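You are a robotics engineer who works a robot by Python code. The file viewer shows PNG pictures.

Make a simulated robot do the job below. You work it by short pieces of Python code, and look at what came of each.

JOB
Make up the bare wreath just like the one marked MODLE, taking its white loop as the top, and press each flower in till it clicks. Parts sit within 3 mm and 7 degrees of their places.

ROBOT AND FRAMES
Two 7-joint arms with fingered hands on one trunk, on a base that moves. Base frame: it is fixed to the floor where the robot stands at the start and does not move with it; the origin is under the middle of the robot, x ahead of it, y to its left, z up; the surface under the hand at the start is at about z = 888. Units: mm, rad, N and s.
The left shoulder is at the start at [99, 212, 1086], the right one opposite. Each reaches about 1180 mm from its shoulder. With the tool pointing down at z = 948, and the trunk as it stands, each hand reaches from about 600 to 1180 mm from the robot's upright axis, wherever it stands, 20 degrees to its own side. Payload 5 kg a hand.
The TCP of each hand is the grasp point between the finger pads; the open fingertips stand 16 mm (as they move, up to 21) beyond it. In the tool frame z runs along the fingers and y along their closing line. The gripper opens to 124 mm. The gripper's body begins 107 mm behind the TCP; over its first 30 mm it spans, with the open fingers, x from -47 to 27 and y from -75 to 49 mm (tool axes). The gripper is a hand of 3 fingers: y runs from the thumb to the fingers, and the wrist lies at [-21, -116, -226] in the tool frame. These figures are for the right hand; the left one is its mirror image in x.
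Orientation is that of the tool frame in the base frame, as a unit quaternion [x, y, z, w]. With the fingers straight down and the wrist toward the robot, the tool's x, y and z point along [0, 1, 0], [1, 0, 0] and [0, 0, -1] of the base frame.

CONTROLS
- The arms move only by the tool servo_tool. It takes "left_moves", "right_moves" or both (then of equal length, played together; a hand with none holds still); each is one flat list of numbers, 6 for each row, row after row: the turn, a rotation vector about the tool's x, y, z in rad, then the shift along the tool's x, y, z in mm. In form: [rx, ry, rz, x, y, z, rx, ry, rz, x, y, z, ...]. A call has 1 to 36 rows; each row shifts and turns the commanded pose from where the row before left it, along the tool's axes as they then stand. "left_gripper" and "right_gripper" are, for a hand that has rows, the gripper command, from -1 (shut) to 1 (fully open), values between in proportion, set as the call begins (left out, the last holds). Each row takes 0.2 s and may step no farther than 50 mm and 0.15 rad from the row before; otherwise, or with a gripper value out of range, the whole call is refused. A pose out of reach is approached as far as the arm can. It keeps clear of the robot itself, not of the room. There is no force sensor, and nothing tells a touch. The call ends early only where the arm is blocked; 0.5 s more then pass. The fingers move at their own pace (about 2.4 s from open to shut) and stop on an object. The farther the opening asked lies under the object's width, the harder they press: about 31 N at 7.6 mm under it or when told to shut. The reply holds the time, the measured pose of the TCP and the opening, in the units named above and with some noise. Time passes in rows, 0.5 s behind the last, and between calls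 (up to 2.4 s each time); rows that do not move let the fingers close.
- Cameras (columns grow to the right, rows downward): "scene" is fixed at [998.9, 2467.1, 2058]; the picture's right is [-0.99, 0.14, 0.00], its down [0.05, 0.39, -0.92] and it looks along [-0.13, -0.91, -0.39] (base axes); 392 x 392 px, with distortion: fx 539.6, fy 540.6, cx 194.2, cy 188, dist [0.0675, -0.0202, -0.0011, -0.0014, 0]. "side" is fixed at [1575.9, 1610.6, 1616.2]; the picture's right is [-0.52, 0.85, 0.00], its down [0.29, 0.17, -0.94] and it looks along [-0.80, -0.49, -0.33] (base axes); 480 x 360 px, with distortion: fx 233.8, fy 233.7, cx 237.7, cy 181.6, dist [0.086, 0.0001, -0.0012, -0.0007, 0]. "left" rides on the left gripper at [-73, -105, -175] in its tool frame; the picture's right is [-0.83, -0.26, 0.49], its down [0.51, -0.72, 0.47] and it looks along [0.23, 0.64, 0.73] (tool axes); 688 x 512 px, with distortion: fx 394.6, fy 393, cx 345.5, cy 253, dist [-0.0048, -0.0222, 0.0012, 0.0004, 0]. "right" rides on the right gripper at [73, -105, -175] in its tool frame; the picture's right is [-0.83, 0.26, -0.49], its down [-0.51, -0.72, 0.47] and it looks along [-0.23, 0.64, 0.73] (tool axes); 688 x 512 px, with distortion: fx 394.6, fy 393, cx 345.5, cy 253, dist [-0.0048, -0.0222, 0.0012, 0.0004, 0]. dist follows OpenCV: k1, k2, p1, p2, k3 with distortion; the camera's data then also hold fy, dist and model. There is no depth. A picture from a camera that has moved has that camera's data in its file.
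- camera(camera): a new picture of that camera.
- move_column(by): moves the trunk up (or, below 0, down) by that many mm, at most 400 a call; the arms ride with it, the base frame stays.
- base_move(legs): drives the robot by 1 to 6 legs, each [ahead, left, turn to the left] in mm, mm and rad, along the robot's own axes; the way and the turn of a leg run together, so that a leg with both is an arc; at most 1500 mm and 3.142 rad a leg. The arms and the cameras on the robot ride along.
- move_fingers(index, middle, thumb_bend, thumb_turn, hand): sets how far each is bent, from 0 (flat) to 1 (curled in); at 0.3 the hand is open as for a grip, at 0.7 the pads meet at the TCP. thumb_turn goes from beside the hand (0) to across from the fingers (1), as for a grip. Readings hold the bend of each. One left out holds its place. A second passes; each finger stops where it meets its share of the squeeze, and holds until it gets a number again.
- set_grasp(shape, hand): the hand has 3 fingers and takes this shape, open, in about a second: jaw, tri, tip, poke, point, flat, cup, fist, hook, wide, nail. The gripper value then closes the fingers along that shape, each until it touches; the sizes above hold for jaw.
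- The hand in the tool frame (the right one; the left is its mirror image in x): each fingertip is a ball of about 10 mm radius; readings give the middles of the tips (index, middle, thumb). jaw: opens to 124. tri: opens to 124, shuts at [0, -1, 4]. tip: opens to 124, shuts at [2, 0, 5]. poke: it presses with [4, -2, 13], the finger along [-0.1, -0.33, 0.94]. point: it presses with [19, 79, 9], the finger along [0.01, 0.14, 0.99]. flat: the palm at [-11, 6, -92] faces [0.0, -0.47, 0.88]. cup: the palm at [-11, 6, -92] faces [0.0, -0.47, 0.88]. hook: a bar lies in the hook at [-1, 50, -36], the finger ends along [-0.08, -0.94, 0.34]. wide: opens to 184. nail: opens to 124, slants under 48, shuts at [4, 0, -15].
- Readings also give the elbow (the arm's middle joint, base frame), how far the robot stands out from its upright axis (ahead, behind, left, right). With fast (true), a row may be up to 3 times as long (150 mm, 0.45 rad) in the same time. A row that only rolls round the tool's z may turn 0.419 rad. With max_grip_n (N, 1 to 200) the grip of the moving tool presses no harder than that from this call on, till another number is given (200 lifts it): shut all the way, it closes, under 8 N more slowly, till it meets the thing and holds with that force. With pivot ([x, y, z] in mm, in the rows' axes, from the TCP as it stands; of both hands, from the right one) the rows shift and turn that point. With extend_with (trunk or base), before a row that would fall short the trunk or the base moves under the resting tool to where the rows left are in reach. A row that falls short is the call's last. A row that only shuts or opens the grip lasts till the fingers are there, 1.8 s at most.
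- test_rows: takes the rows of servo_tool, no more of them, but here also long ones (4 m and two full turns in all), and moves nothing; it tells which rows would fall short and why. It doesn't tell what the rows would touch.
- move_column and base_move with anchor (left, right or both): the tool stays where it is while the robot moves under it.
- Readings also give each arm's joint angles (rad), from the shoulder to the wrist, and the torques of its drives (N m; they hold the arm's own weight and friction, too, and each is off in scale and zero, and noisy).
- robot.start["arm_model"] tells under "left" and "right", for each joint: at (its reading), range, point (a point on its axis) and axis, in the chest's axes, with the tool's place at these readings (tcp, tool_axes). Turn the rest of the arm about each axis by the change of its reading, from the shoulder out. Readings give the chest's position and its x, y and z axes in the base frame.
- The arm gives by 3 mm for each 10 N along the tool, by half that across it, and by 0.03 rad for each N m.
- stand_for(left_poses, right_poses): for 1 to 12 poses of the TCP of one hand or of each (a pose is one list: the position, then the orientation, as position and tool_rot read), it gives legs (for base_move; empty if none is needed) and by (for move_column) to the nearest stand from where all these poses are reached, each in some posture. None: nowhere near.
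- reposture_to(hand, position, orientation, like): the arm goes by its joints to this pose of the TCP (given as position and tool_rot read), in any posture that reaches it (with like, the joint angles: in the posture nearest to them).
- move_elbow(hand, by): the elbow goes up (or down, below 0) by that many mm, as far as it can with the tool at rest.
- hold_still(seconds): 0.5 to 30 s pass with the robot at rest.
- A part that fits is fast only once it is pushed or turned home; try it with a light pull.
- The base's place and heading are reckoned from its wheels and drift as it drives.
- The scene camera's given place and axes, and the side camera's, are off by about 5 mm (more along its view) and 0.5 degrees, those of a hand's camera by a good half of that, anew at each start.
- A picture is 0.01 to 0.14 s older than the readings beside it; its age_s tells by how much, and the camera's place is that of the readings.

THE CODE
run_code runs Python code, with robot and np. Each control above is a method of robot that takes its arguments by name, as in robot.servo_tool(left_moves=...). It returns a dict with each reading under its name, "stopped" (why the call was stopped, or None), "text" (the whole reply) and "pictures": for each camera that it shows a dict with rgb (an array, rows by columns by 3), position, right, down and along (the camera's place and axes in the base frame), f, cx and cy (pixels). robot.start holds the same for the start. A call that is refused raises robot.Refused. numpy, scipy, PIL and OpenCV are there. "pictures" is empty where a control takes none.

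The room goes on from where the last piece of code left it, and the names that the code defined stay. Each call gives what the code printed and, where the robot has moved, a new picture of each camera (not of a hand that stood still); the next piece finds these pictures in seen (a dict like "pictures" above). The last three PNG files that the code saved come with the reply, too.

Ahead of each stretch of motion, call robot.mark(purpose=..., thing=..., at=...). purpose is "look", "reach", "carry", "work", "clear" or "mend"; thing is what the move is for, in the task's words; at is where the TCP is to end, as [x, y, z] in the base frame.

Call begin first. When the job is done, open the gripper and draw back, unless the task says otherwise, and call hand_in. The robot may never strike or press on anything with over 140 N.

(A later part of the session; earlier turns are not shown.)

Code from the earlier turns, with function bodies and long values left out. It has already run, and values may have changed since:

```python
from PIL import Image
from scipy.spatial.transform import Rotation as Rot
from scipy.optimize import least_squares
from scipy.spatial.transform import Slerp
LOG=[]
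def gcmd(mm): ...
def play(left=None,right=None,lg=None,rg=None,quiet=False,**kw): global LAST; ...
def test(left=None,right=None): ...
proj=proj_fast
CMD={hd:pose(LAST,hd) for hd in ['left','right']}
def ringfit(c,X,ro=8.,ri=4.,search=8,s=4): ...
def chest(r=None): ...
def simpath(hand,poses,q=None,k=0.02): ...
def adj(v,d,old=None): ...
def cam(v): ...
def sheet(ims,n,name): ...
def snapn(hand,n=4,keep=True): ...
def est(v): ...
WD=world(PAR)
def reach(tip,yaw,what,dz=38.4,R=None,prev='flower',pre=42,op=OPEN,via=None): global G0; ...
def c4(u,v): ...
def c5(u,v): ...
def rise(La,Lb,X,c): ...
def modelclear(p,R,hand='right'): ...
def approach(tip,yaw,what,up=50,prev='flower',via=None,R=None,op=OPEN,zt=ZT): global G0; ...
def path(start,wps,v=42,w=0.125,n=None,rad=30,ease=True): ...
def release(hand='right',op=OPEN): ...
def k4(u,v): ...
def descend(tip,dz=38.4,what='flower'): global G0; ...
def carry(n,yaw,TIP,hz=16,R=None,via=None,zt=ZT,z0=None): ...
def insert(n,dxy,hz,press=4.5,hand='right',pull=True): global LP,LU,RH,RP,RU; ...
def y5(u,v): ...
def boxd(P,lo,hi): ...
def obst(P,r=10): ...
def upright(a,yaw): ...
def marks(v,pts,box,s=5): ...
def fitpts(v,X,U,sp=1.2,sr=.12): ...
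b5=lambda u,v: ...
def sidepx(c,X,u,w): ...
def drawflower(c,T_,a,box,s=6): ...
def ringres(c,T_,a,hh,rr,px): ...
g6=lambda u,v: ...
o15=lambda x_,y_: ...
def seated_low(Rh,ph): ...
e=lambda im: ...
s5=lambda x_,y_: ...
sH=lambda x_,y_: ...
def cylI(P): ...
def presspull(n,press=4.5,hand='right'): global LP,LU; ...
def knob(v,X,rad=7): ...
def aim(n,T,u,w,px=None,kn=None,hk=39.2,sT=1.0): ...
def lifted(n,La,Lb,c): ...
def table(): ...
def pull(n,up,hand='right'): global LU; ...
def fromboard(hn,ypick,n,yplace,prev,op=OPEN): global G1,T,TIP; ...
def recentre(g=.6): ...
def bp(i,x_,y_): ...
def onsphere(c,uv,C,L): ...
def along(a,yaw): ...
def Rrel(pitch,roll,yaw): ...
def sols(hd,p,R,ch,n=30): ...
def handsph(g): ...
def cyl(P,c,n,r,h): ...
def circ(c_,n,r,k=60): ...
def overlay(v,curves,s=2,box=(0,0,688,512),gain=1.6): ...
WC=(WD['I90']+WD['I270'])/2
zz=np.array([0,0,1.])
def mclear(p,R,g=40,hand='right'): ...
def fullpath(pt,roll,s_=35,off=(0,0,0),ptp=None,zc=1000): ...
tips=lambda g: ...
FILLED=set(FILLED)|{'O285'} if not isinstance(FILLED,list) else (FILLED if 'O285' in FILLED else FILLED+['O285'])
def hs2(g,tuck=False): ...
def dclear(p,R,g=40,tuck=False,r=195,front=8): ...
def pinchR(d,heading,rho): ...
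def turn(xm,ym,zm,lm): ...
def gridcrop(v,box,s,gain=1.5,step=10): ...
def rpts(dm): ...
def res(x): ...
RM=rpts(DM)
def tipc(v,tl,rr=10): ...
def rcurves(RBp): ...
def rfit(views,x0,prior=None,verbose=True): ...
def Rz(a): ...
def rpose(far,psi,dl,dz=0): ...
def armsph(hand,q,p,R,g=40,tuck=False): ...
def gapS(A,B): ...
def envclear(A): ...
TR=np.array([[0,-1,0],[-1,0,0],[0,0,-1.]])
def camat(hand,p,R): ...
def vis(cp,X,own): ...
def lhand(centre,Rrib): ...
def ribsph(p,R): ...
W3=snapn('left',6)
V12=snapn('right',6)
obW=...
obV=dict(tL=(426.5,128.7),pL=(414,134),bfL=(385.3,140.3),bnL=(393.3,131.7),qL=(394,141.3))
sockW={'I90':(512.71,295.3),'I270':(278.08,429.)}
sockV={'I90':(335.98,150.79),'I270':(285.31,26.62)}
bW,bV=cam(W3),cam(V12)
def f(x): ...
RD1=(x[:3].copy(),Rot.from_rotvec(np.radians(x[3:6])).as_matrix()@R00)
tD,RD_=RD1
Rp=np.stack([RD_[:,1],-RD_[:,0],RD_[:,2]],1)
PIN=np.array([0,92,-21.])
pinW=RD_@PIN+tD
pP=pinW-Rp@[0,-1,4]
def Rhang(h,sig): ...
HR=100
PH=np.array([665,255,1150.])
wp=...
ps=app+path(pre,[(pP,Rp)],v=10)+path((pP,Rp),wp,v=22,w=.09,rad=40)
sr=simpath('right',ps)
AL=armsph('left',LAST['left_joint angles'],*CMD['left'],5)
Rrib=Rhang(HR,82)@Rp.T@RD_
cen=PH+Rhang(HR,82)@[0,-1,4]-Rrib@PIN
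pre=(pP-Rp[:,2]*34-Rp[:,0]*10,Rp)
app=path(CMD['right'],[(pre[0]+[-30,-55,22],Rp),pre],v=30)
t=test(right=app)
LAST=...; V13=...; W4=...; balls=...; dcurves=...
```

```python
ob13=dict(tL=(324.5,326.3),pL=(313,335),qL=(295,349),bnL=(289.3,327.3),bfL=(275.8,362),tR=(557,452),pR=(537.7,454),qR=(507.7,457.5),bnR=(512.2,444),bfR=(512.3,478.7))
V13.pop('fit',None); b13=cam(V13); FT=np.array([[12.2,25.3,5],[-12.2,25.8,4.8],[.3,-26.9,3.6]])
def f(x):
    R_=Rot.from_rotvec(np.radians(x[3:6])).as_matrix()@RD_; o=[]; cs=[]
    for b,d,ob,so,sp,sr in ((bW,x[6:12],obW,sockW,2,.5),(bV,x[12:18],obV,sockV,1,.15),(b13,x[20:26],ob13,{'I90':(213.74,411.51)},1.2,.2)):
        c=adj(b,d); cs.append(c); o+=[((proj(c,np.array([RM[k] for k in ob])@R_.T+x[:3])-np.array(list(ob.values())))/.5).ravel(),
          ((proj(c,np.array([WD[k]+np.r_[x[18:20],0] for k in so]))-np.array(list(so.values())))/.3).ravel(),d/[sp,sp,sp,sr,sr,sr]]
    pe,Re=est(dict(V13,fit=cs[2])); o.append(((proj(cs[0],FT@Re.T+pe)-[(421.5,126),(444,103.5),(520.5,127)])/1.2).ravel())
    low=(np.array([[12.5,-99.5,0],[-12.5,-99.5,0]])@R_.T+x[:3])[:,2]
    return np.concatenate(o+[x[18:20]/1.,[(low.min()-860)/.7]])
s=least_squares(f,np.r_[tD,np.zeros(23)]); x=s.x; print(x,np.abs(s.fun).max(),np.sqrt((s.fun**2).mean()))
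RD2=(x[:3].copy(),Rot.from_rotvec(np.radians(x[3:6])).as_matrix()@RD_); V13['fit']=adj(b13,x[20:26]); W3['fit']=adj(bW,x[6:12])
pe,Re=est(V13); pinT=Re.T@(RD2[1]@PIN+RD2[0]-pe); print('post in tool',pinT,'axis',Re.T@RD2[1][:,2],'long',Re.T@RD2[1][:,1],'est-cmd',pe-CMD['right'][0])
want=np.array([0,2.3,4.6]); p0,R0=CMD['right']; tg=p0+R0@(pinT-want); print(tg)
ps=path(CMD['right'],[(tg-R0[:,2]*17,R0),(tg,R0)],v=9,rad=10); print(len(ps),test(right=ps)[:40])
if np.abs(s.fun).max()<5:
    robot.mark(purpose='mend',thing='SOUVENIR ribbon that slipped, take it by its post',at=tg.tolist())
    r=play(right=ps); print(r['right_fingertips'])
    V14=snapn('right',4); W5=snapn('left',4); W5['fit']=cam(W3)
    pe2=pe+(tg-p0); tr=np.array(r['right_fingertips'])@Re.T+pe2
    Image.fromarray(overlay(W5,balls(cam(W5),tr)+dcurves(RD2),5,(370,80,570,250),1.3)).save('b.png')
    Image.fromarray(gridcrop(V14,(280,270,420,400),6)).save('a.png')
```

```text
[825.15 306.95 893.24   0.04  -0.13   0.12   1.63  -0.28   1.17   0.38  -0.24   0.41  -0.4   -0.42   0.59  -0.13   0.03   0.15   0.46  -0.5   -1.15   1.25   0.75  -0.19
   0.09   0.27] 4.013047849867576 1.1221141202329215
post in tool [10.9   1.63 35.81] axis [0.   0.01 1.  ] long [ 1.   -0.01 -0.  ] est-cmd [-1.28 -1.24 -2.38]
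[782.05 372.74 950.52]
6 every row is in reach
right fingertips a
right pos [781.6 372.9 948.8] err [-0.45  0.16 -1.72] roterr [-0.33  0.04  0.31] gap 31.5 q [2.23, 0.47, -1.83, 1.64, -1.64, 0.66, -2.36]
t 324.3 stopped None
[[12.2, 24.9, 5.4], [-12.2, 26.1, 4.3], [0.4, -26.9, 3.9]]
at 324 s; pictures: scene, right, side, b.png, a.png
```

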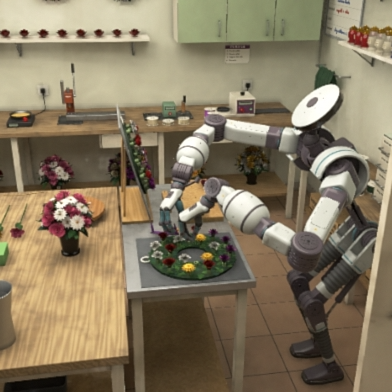

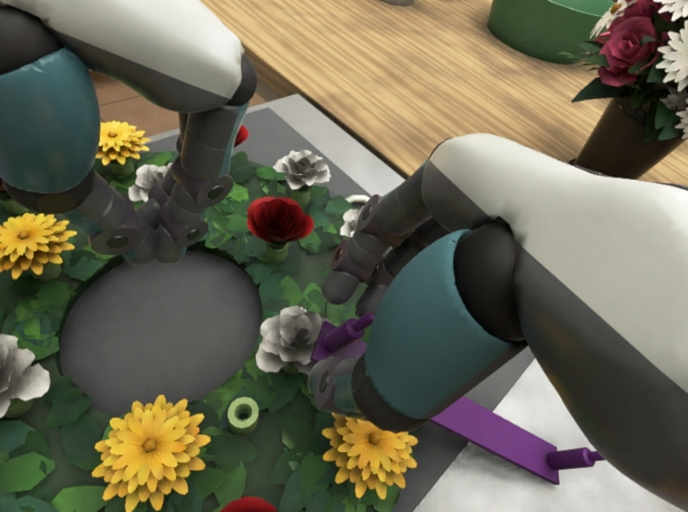

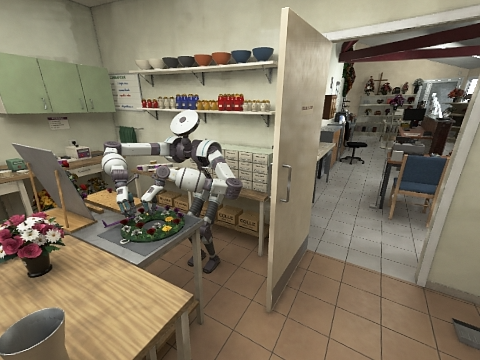

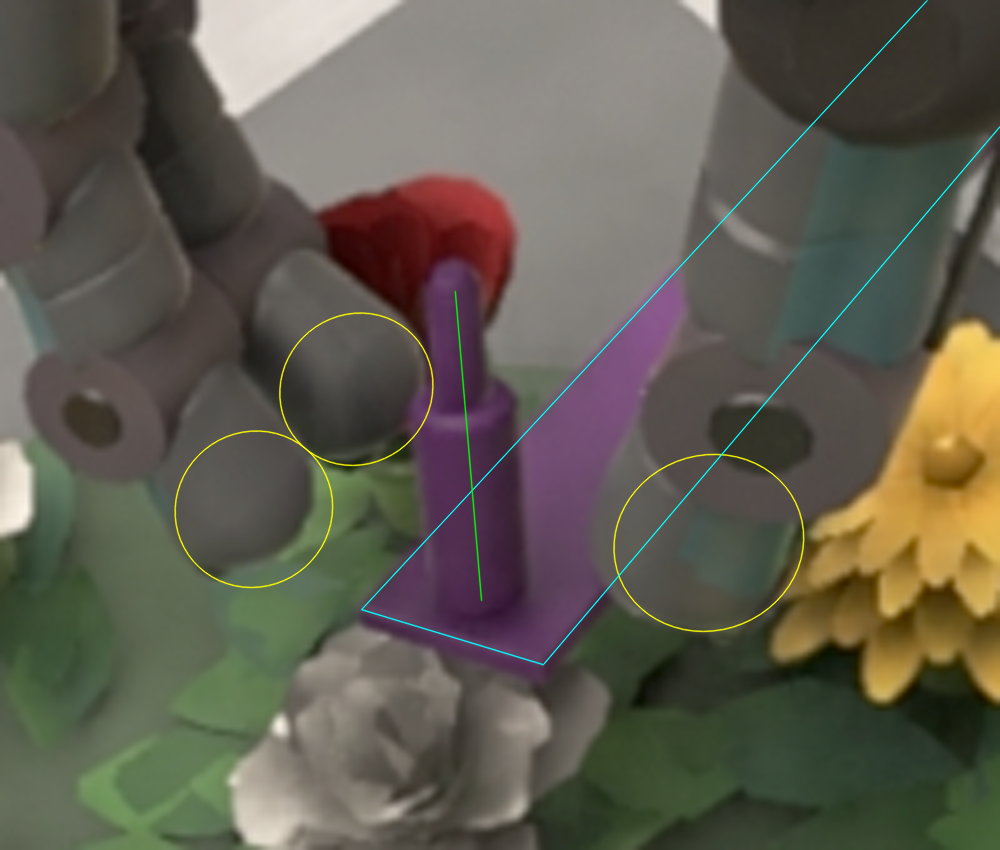

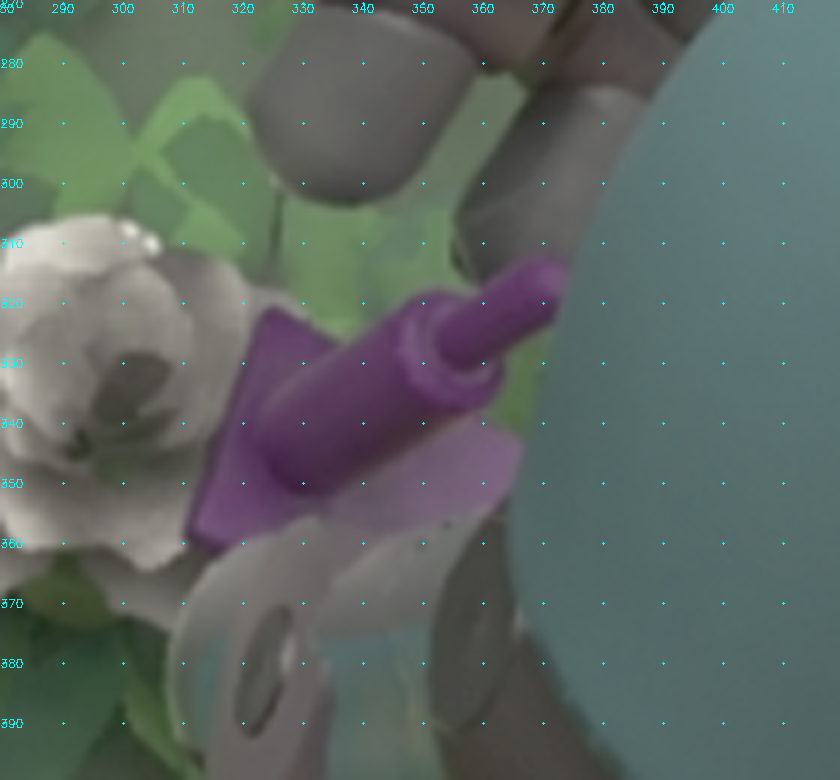

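```python
r=play(right=[CMD['right']],rg=gcmd(1.5),max_grip_n=8); print(r['right_fingertips'],r['right_bend'])
V15=snapn('right',4); W6=snapn('left',4); W6['fit']=cam(W3)
tr=np.array(r['right_fingertips'])@Re.T+pe2
Image.fromarray(overlay(W6,balls(cam(W6),tr)+dcurves(RD2),5,(370,80,570,250),1.3)).save('b.png')
Image.fromarray(gridcrop(V15,(280,270,420,400),6)).save('a.png')
```

```text
right pos [781.7 372.6 948.9] err [-0.35 -0.14 -1.62] roterr [-0.33  0.04  0.31] gap 0.3 q [2.23, 0.47, -1.83, 1.64, -1.64, 0.66, -2.36]
t 326.0 stopped None
[[11.5, 8.7, 5.3], [-13.3, 9.3, 4.8], [0.5, -11.3, 3.9]] [0.7, 0.69, 0.7, 1.0]
at 326 s; pictures: scene, right, side, b.png, a.png
```

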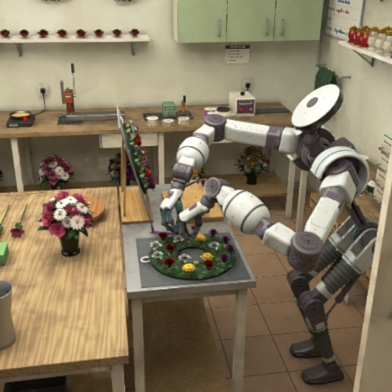

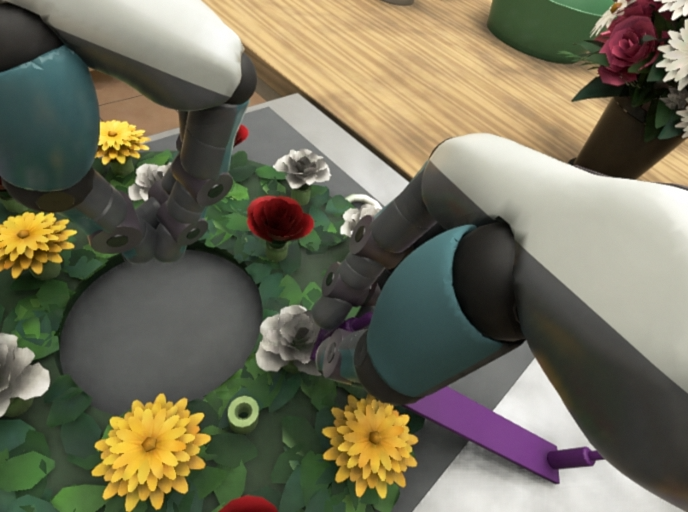

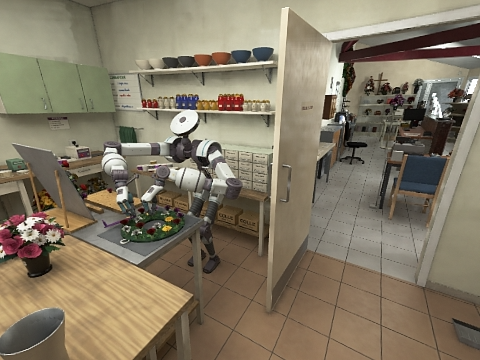

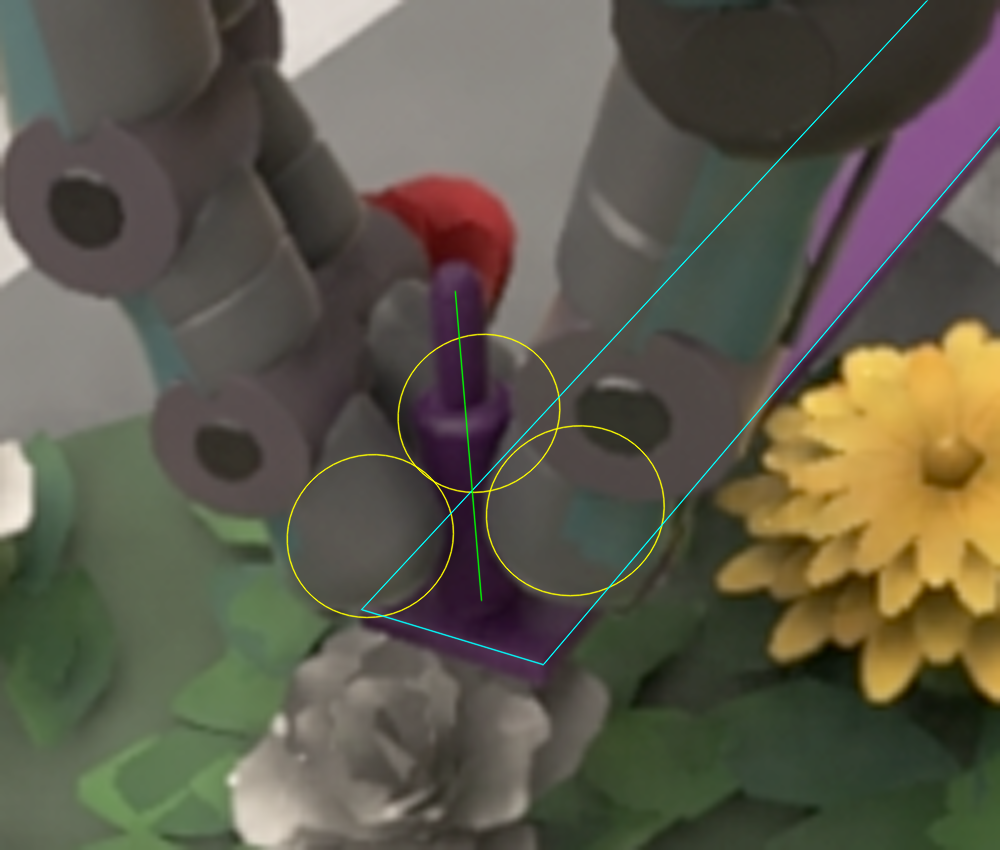

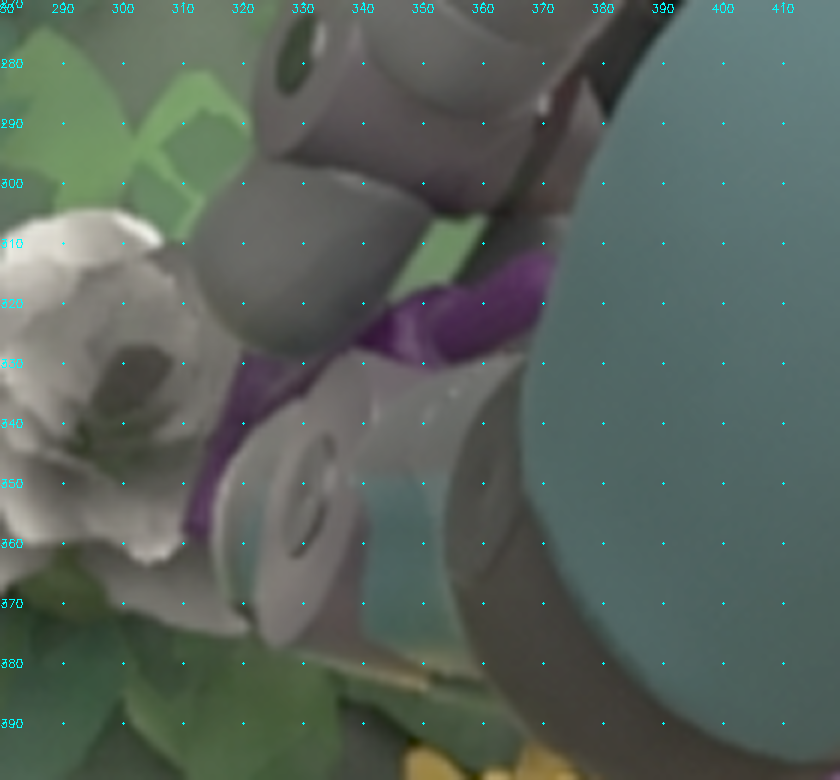

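```python
r=play(right=[CMD['right']],rg=-1,max_grip_n=9); print(r['right_fingertips'],r['right_bend'])
V16=snapn('right',4); W7=snapn('left',4); W7['fit']=cam(W3)
sheet([gridcrop(W6,(400,110,530,230),5),gridcrop(W7,(400,110,530,230),5),gridcrop(V15,(280,270,410,390),5),gridcrop(V16,(280,270,410,390),5)],2,'a.png')
```

```text
right pos [781.6 372.7 948.8] err [-0.45 -0.04 -1.72] roterr [-0.33  0.04  0.31] gap 0.5 q [2.23, 0.47, -1.83, 1.64, -1.64, 0.66, -2.36]
t 326.6 stopped None
[[10.7, 9.5, 3.7], [-11.6, 10.1, 4.9], [1.0, -10.6, 3.9]] [0.7, 0.7, 0.7, 1.0]
at 327 s; pictures: scene, side, a.png
```

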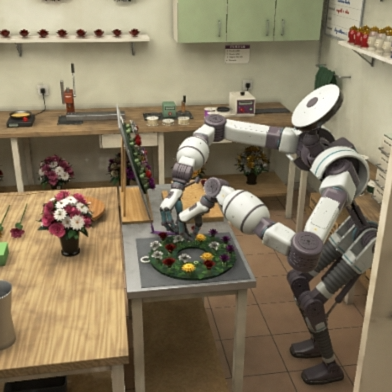

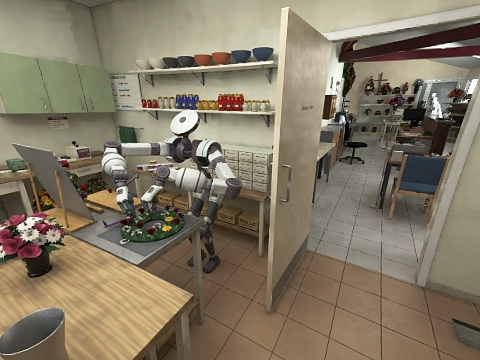

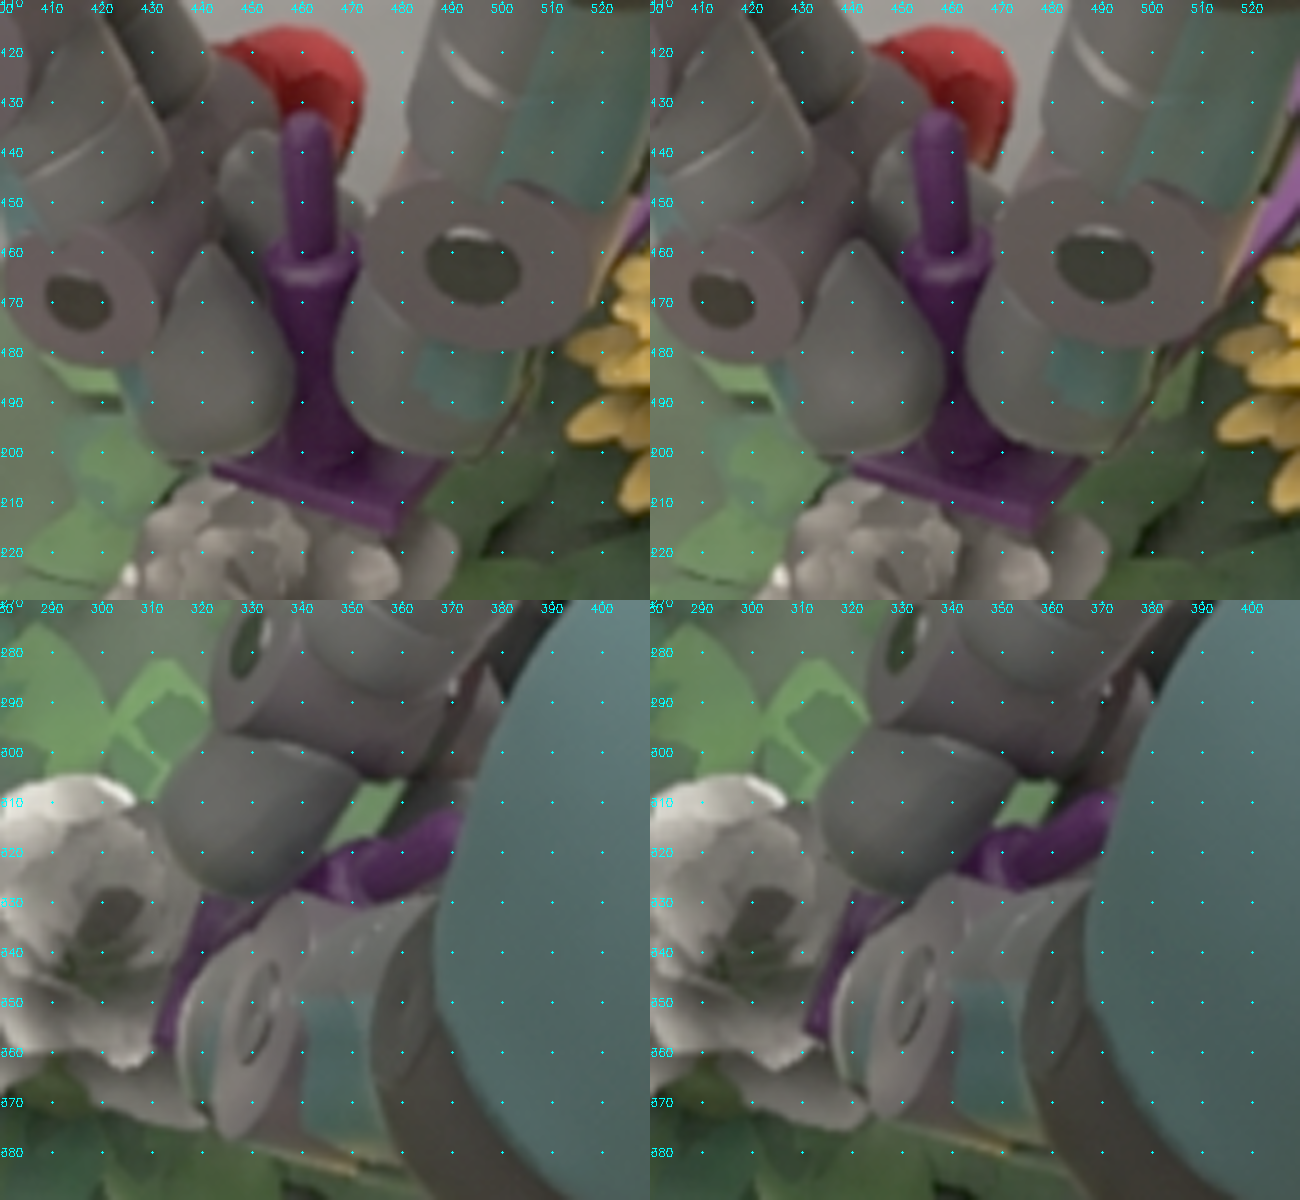

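```python
p0,R0=CMD['right']; R0g=R0.copy()
def Rsig(sig,dh=0): return Rz(dh)@R0g@Rot.from_euler('y',(sig-19.3),degrees=True).as_matrix()
print(Rsig(40)[:,0],Rhang(122.8,40)[:,0])
w1=(np.array([800,341,1010.]),Rsig(40))
ps=path(CMD['right'],[(p0+[3,-5,16],Rsig(24)),w1],v=14,w=.075,rad=10); t=test(right=ps); print(len(ps),t[:40])
if 'every row' in t and Rsig(40)[2,0]>.6:
    robot.mark(purpose='mend',thing='SOUVENIR ribbon, lift it by its post to hang',at=w1[0].tolist())
    r=play(right=ps); print(r['right_fingertips'],r['right_bend'])
    V17=snapn('right',4); W8=snapn('left',4); W8['fit']=cam(W3)
    sheet([gridcrop(V17,(280,260,630,510),2.4,step=20),gridcrop(W8,(330,0,680,250),2.4,step=20)],2,'a.png')
```

```text
[-0.41  0.64  0.65] [-0.41  0.64  0.64]
7 every row is in reach
right fingertips a
right pos [ 800.1  340.6 1009.4] err [ 0.1 -0.4 -0.6] roterr [-0.12  0.1   0.14] gap 0.5 q [2.09, 0.58, -1.59, 1.52, -1.17, 0.69, -2.72]
t 328.5 stopped None
[[10.7, 9.5, 3.7], [-11.6, 10.1, 4.9], [1.0, -10.6, 3.9]] [0.7, 0.69, 0.7, 1.0]
at 328 s; pictures: scene, right, side, a.png
```

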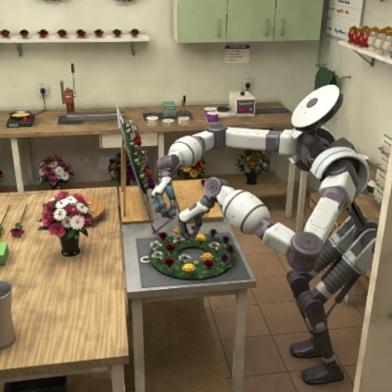

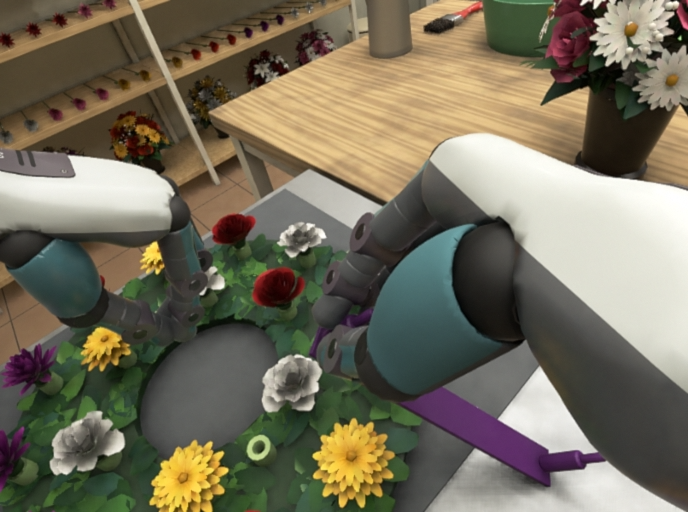

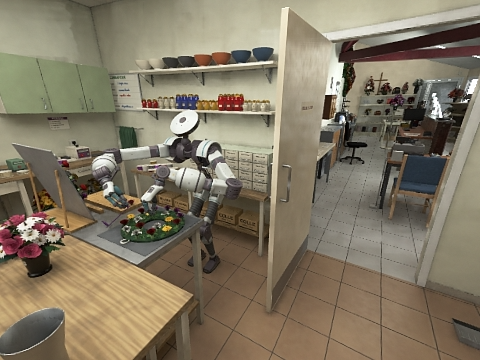

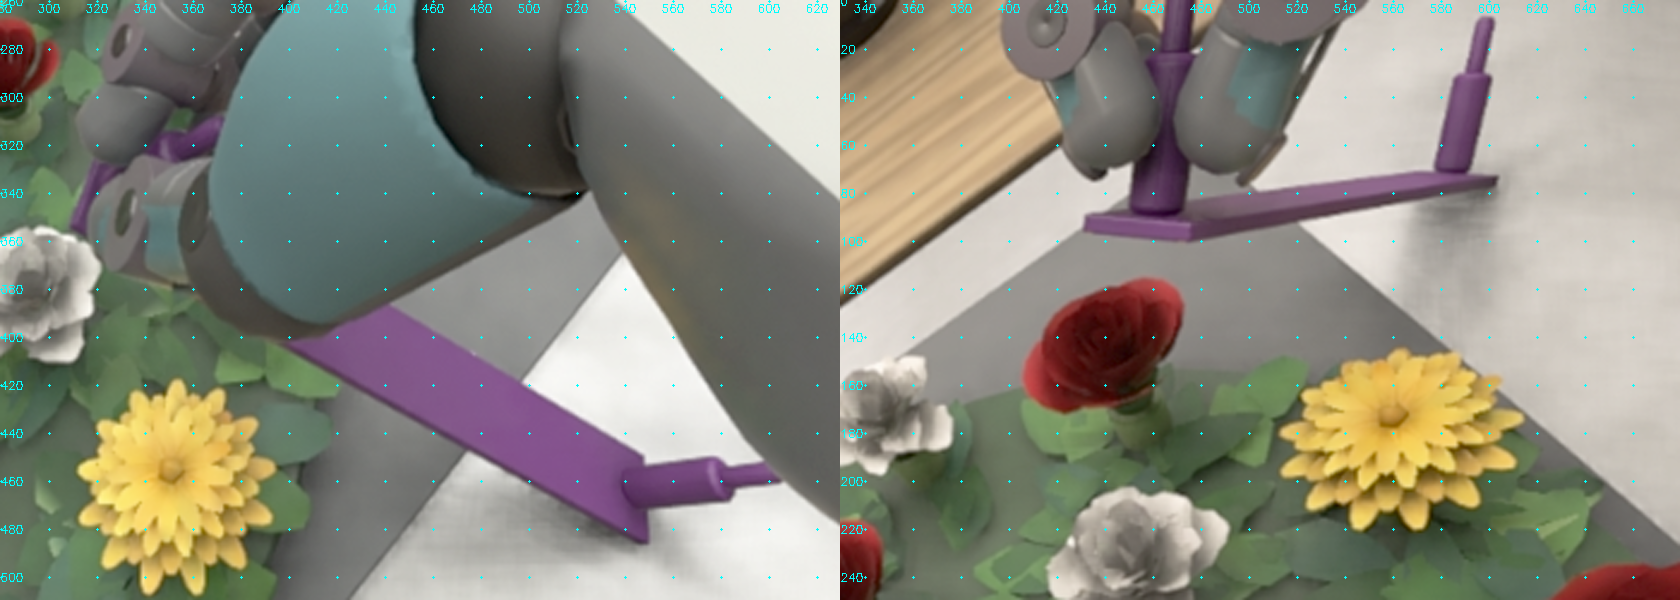

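```python
IHR=(np.array([-.5,2.5,4.6])-np.array([[0,1,0],[-1,0,0],[0,0,1.]])@PIN, np.array([[0,1,0],[-1,0,0],[0,0,1.]]))
print(np.degrees(Rot.from_matrix(R0g@IHR[1]@RD2[1].T).magnitude()))
cW=cam(W3)
def ribpts(t_,R_): 
    P=np.array([(sx,y_,-2,3) for y_ in np.linspace(-99,99,21) for sx in (-10,10)]+[(0,sy*92,-z_,6 if z_<34 else 3) for sy in (-1,) for z_ in (10,20,30,40,47.5)],float)
    return np.c_[P[:,:3]@R_.T+t_,P[:,3]]
for PH in ([760,262,1175],[780,270,1170],[740,255,1170]):
    PH=np.array(PH,float); Rh=Rsig(81,-2); t_,R_=PH+Rh@IHR[0],Rh@IHR[1]
    print(PH,t_.round(),proj(cW,np.array([[0,y_,0] for y_ in (60,30,0,-30,-60,-100)])@R_.T+t_).round().tolist())
    wp=[(np.array([790,300,1052.]),Rsig(56,-1)),(np.r_[(PH[:2]+[785,275])/2,1105],Rsig(72,-2)),(PH,Rh)]
    ps=path(CMD['right'],wp,v=20,w=.085,rad=40); sr=simpath('right',ps)
    print(len(ps),test(right=ps).split('\n')[0][:150],sr[-1][1])
    print([envclear(armsph('right',sr[i][1],*ps[i],2))['model'] for i in range(len(ps))])
    out=[]
    for p_,R__ in ps:
        pin=p_+R__@[0,2.5,4.6]; m=99
        sg=np.degrees(np.arcsin(R__[2,0])); free=min(82,np.degrees(np.arcsin(min(1,(pin[2]-860)/193)))-6.2)
        for s2 in (sg,max(sg,free)):
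            R3=R__@Rot.from_euler('y',s2-sg,degrees=True).as_matrix(); Rb=ribpts(pin+R3@(IHR[0]-[0,2.5,4.6]),R3@IHR[1])
            m=min(m,min((cyl(Rb[:,:3],WD[k]+[0,0,35],zz,24,50)-Rb[:,3]).min() for k in FILLED),(cyl(Rb[:,:3],WC+[0,0,-8],zz,188,25)-Rb[:,3]).min())
        out.append(round(m))
    print(out)
```

```text
0.18254345564190355
[ 760.  262. 1175.] [ 757.  273. 1080.] [[842.0, -1000.0], [758.0, -517.0], [717.0, -284.0], [692.0, -146.0], [688.0, -67.0], [683.0, 10.0]]
12 every row is in reach [ 1.54  0.59 -0.68  1.59 -1.07  0.98 -2.52]
[35, 28, 22, 19, 18, 20, 25, 29, 34, 40, 45, 47]
[30, 32, 30, 6, 8, 16, 23, 28, 35, 47, 58, 63]
[ 780.  270. 1170.] [ 777.  281. 1075.] [[639.0, -687.0], [628.0, -391.0], [622.0, -223.0], [626.0, -127.0], [632.0, -59.0], [634.0, 13.0]]
12 every row is in reach [ 1.55  0.55 -0.68  1.53 -1.08  1.   -2.55]
[35, 28, 22, 18, 16, 14, 16, 19, 22, 26, 29, 30]
[30, 32, 31, 15, 7, 15, 23, 28, 33, 43, 53, 58]
[ 740.  255. 1170.] [ 737.  266. 1075.] [[1136.0, -1224.0], [917.0, -567.0], [825.0, -291.0], [774.0, -139.0], [744.0, -45.0], [732.0, 30.0]]
12 every row is in reach [ 1.51  0.63 -0.68  1.66 -1.06  0.96 -2.51]
[35, 28, 22, 20, 21, 26, 32, 37, 45, 53, 59, 61]
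[30, 32, 30, 9, 7, 15, 23, 29, 36, 48, 59, 63]
at 328 s; pictures: scene, side
```

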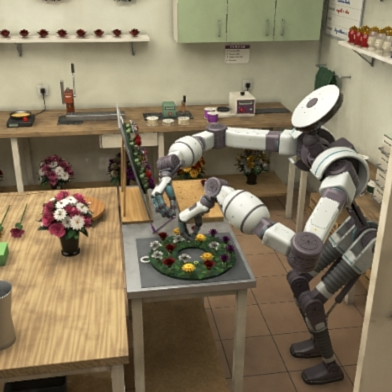

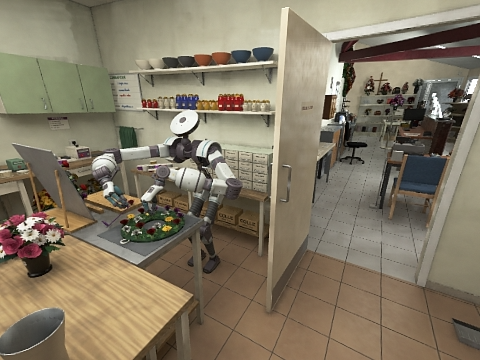

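```python
wm=(np.array([778,272,1082.]),Rsig(68,-1)); t_,R_=wm[0]+wm[1]@IHR[0],wm[1]@IHR[1]
print(proj(cW,np.array([[0,y_,0] for y_ in (30,0,-30,-60,-100)])@R_.T+t_).round().tolist(), R_[:,2]@(cW['position']-t_)/np.linalg.norm(cW['position']-t_))
ps=path(CMD['right'],[(np.array([788,298,1046.]),Rsig(54,-.5)),wm],v=20,w=.085,rad=40); sr=simpath('right',ps)
print([envclear(armsph('right',sr[i][1],*ps[i],2))['model'] for i in range(len(ps))]); t=test(right=ps); print(t[:30])
if 'every row' in t:
    robot.mark(purpose='mend',thing='SOUVENIR ribbon, lift it by its post to hang',at=wm[0].tolist())
    r=play(right=ps); print(r['right_fingertips'],r['right_bend'])
    V18=snapn('right',4); W9=snapn('left',5); W9['fit']=cam(W3)
    Image.fromarray(gridcrop(W9,(520,0,688,130),7,step=20)).save('a.png')
```

```text
[[634.0, -55.0], [641.0, -12.0], [646.0, 21.0], [649.0, 48.0], [653.0, 77.0]] 0.5035938157943363
[35, 29, 23, 19, 16, 15, 16, 17]
every row is in reach
right fi
right pos [ 777.5  273.1 1080.9] err [-0.5  1.1 -1.1] roterr [-0.29 -0.03  0.29] gap 2.4 q [1.83, 0.72, -1.26, 1.53, -0.78, 0.79, -2.88]
t 330.6 stopped None
[[10.7, 9.5, 3.7], [-11.6, 10.1, 4.9], [0.6, -10.3, 2.2]] [0.7, 0.7, 0.69, 1.0]
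at 331 s; pictures: scene, right, side, a.png
```

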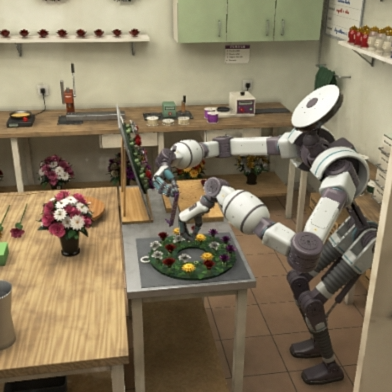

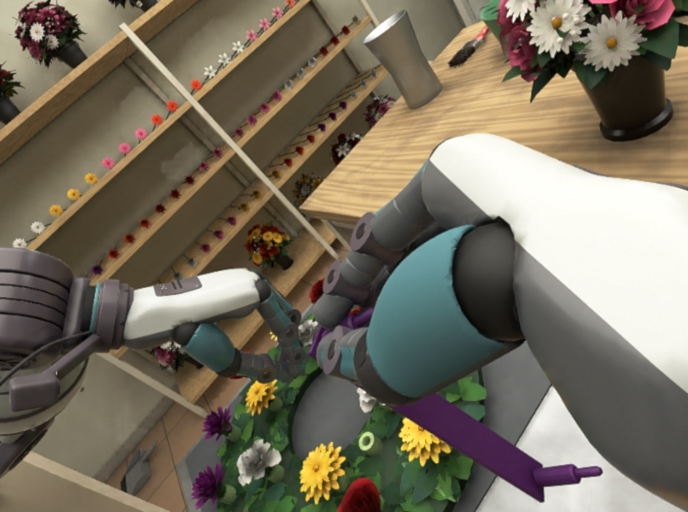

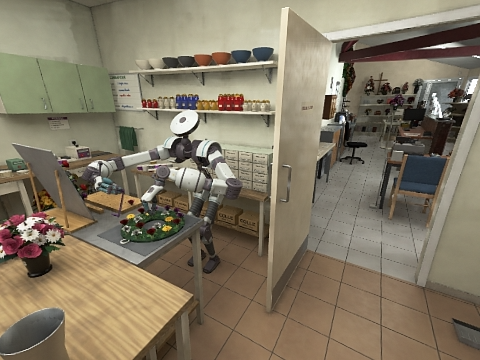

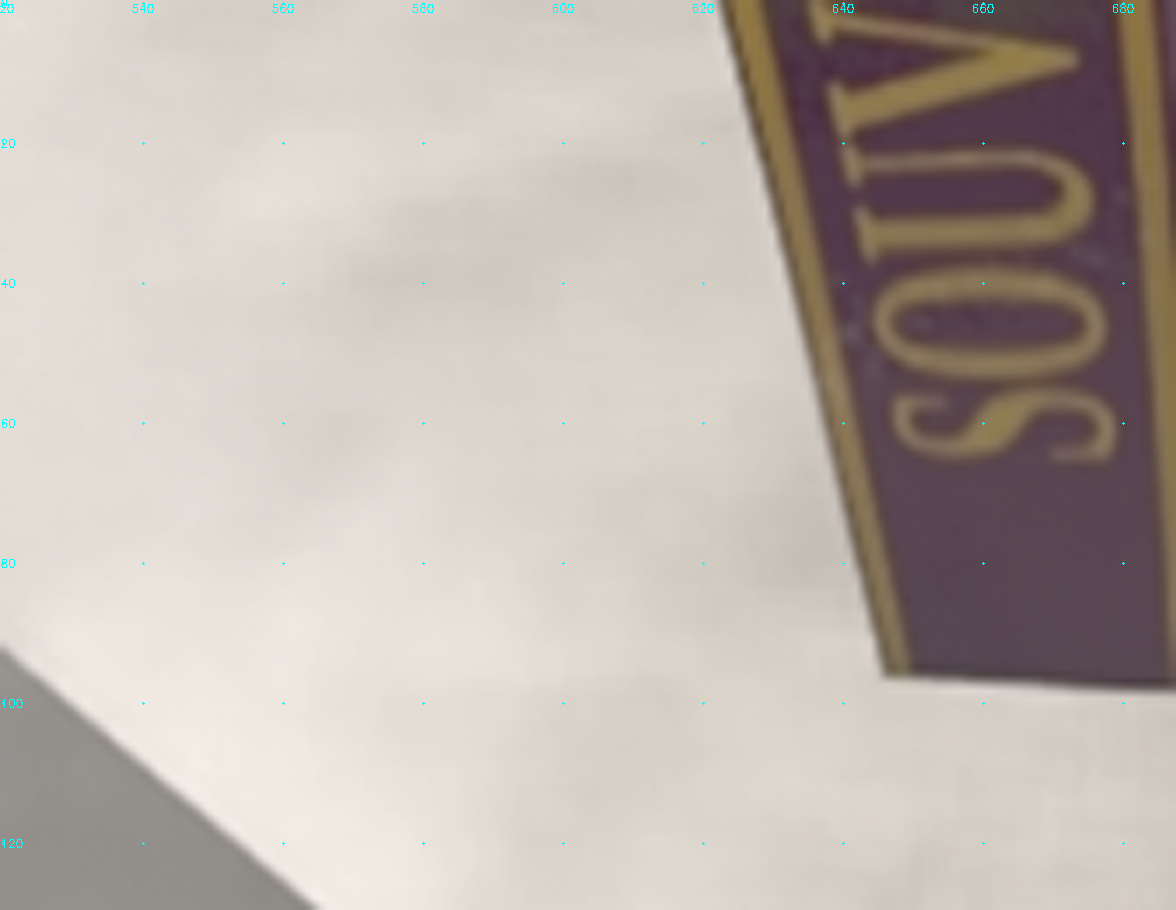

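```python
sheet([gridcrop(V18,(515,445,615,512),8),gridcrop(V18,(295,295,395,362),8)],2,'a.png')
ob18=dict(bfR=(543.5,500.3),bnR=(541,463),tR=(596.5,471.3),pR=(574,474.3),qR=(541,477.5))
ob9=dict(nR=(648.3,96),fR=(688.5,97.8))
pe,Re=est(V18)
RH=rfit([(cam(V18),ob18,.8),(cam(W9),ob9,1.5)],(pe+Re@IHR[0],Re@IHR[1]),prior=lambda t_,R_:(Re.T@(R_@PIN+t_-pe)-[0,2.5,4.6])/1.2)
IHR2=(Re.T@(RH[0]-pe),Re.T@RH[1]); print(IHR2[0],np.degrees(Rot.from_matrix(IHR2[1]@IHR[1].T).as_rotvec()))
Image.fromarray(overlay(V18,dcurves(RH),3,(280,280,640,512),1.3)).save('b.png')
```

```text
res 5.72 yaw,roll,slope [  22.36 -168.84   71.24] tL [ 790.66  256.97 1088.06] tR [813.18 202.23 913.84] centre [776.62 266.93 985.96]
[-89.9   -3.96  31.99] [2.37 3.63 3.29]
at 331 s; pictures: a.png, b.png
```

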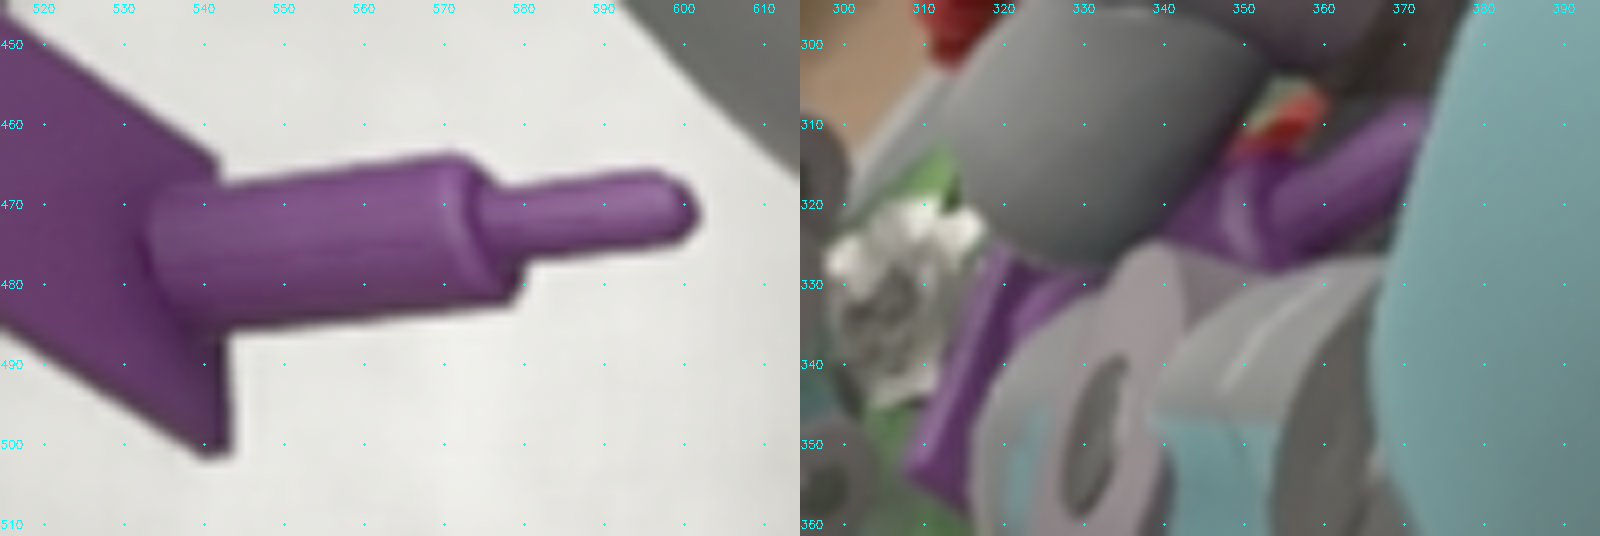

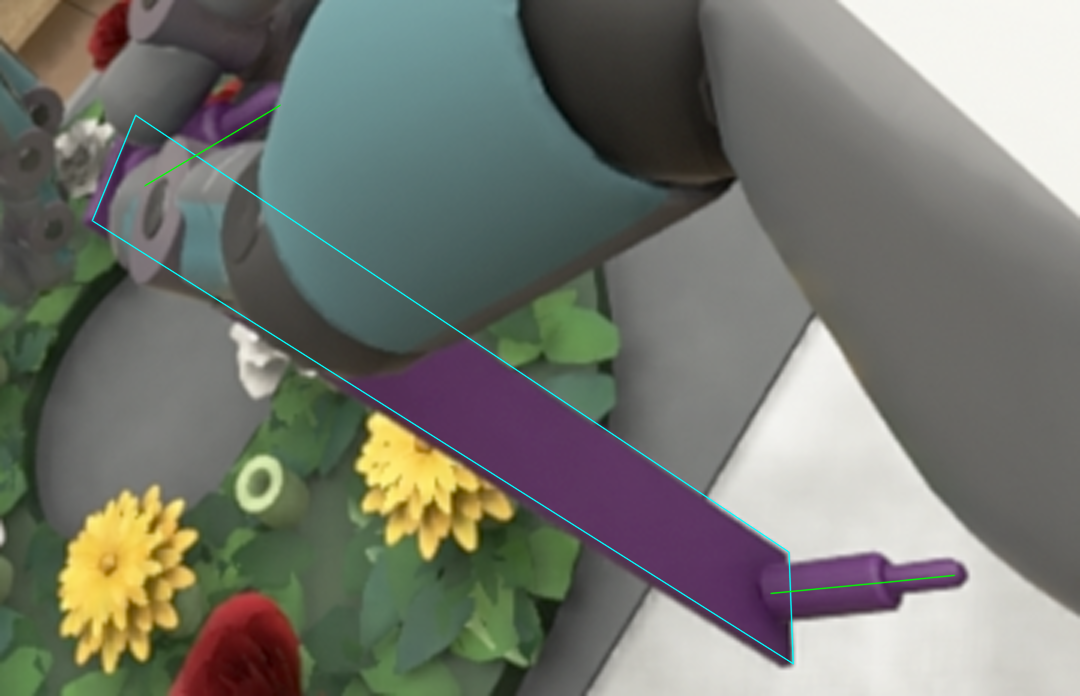

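```python
ob18=dict(bfR=(543.5,501),bnR=(542,464),tR=(597.3,470.7),pR=(574.5,473.4),qR=(538,477),pL=(355.5,319.5))
RH=rfit([(cam(V18),ob18,.7),(cam(W9),ob9,2.)],RH,prior=lambda t_,R_:(Re.T@(R_@PIN+t_-pe)-[0,3.5,4.6])/1.2)
IHR2=(Re.T@(RH[0]-pe),Re.T@RH[1]); print(IHR2[0],np.degrees(Rot.from_matrix(IHR2[1]@IHR[1].T).as_rotvec()))
def plan(h,PH,sig=83,back=38):
    Rrib=Rhang(h,sig)@IHR[1]; Rh=Rrib@IHR2[1].T; PH=np.array(PH,float); cen=PH+Rh@IHR2[0]
    RLh=Rrib@TR; pl=cen+Rrib@[0,0,back]
    psr=path(CMD['right'],[(PH,Rh)],n=10)
    p0,R0=CMD['left']; sl=Slerp([0,1],Rot.from_matrix([R0,RLh]))
    psl=path(CMD['left'],[(np.array([712,450,1015.]),sl(.3).as_matrix()),(pl+Rrib@[0,0,45],sl(.88).as_matrix()),(pl,RLh)],v=35,w=.125,rad=50)
    n=len(psl); psr+=[psr[-1]]*(n-10)
    return psl,psr,cen,Rrib
for h,PH in ((120,(735,258,1175)),(112,(735,250,1175)),(125,(720,262,1175))):
    psl,psr,cen,Rrib=plan(h,PH); sL=simpath('left',psl); sr=simpath('right',psr); n=len(psl)
    print(h,n,cen.round(),sL[-1][1],sL[-1][2].round(),sr[-1][1],test(left=psl,right=psr).split('\n')[0][:150])
    A=[armsph('left',sL[i][1],*psl[i],44) for i in range(n)]; B=[armsph('right',sr[i][1],*psr[i],2) for i in range(n)]
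    print(' arms',min(gapS(a,b) for a,b in zip(A,B)),'rib',min(gapS(A[i],ribpts(psr[i][0]+psr[i][1]@IHR2[0],psr[i][1]@IHR2[1])) for i in range(n)),envclear(A[-1]),min(min(envclear(a).values()) for a in A),min(envclear(b)['model'] for b in B))
    print(' q6',[round(float(s_[1][5]),2) for s_ in sL][::2])
```

```text
res 2.59 yaw,roll,slope [  19.91 -166.16   70.85] tL [ 792.65  258.89 1088.76] tR [813.2  202.14 914.94] centre [777.4  267.63 986.72]
[-89.13  -2.93  31.88] [2.77 3.42 4.13]
120 16 [ 732.  274. 1082.] [ 0.77  0.47 -0.34  2.28  0.11 -0.64  2.08] [214. 665. 778.] [ 1.42  0.56 -0.54  1.71 -1.23  0.98 -2.47] every row is in reach
 arms 70.60642465808859 rib 27.860035487013484 {'model': 225, 'wreath': 41, 'door': 352, 'table': 87, 'easel': 239} 20 21
 q6 [-1.47, -1.3, -1.1, -0.92, -0.78, -0.74, -0.71, -0.65]
112 16 [ 734.  266. 1082.] [ 0.82  0.55 -0.36  2.21  0.36 -0.53  1.97] [231. 700. 803.] [ 1.46  0.7  -0.67  1.82 -1.26  0.76 -2.36] every row is in reach
 arms 70.60642465808863 rib 27.860035487013555 {'model': 213, 'wreath': 28, 'door': 318, 'table': 69, 'easel': 227} 20 22
 q6 [-1.47, -1.29, -1.1, -0.9, -0.73, -0.63, -0.59, -0.54]
125 16 [ 715.  277. 1082.] [ 0.72  0.43 -0.35  2.34 -0.05 -0.72  2.15] [196. 648. 764.] [ 1.41  0.51 -0.49  1.69 -1.2   1.09 -2.51] every row is in reach
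 arms 70.6064246580886 rib 27.86003548701357 {'model': 239, 'wreath': 61, 'door': 370, 'table': 110, 'easel': 256} 20 21
 q6 [-1.47, -1.3, -1.11, -0.94, -0.83, -0.81, -0.81, -0.74]
at 331 s; pictures: scene, side
```

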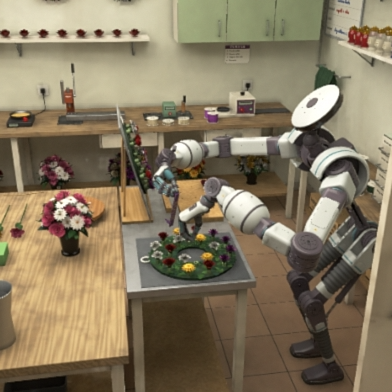

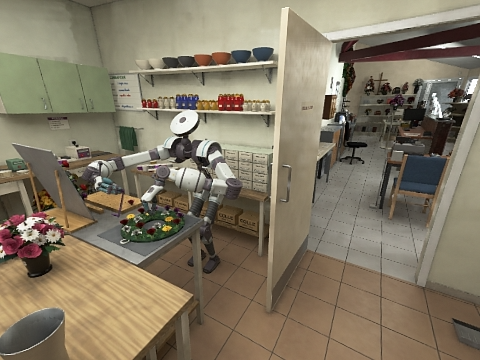

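```python
psl,psr,cen,Rrib=plan(120,(735,258,1175))
robot.mark(purpose='mend',thing='SOUVENIR ribbon, pass it to the left hand text side up',at=psl[-1][0].tolist())
r=play(left=psl,right=psr,lg=gcmd(42)); print(r['right_fingertips'],r['left_fingertips'],r['left_elbow'])
V19=snapn('right',5); W10=snapn('left',5)
Image.fromarray(gridcrop(V19,(280,280,640,512),3.5,step=20)).save('a.png')
Image.fromarray(gridcrop(W10,(180,200,600,500),3,step=20)).save('b.png')
```

```text
left pos [ 713.3  306.6 1075.3] err [ 0.44  0.3  -1.72] roterr [ 0.03 -0.14 -0.03] gap 39.6 q [0.78, 0.49, -0.36, 2.27, 0.08, -0.63, 2.13]
right pos [ 733.6  258.1 1174.1] err [-1.4  0.1 -0.9] roterr [-0.14  0.25  0.34] gap 2.4 q [1.75, 0.81, -1.09, 1.71, -0.72, 0.68, -2.76]
t 334.2 stopped None
[[10.7, 9.5, 3.7], [-11.6, 10.1, 4.9], [0.6, -10.3, 2.2]] [[-8.8, 29.5, 5.5], [14.7, 29.6, 5.5], [0.8, -32.0, 3.8]] [217.1, 672.9, 782.8]
at 334 s; pictures: scene, right, left, side, a.png, b.png
```

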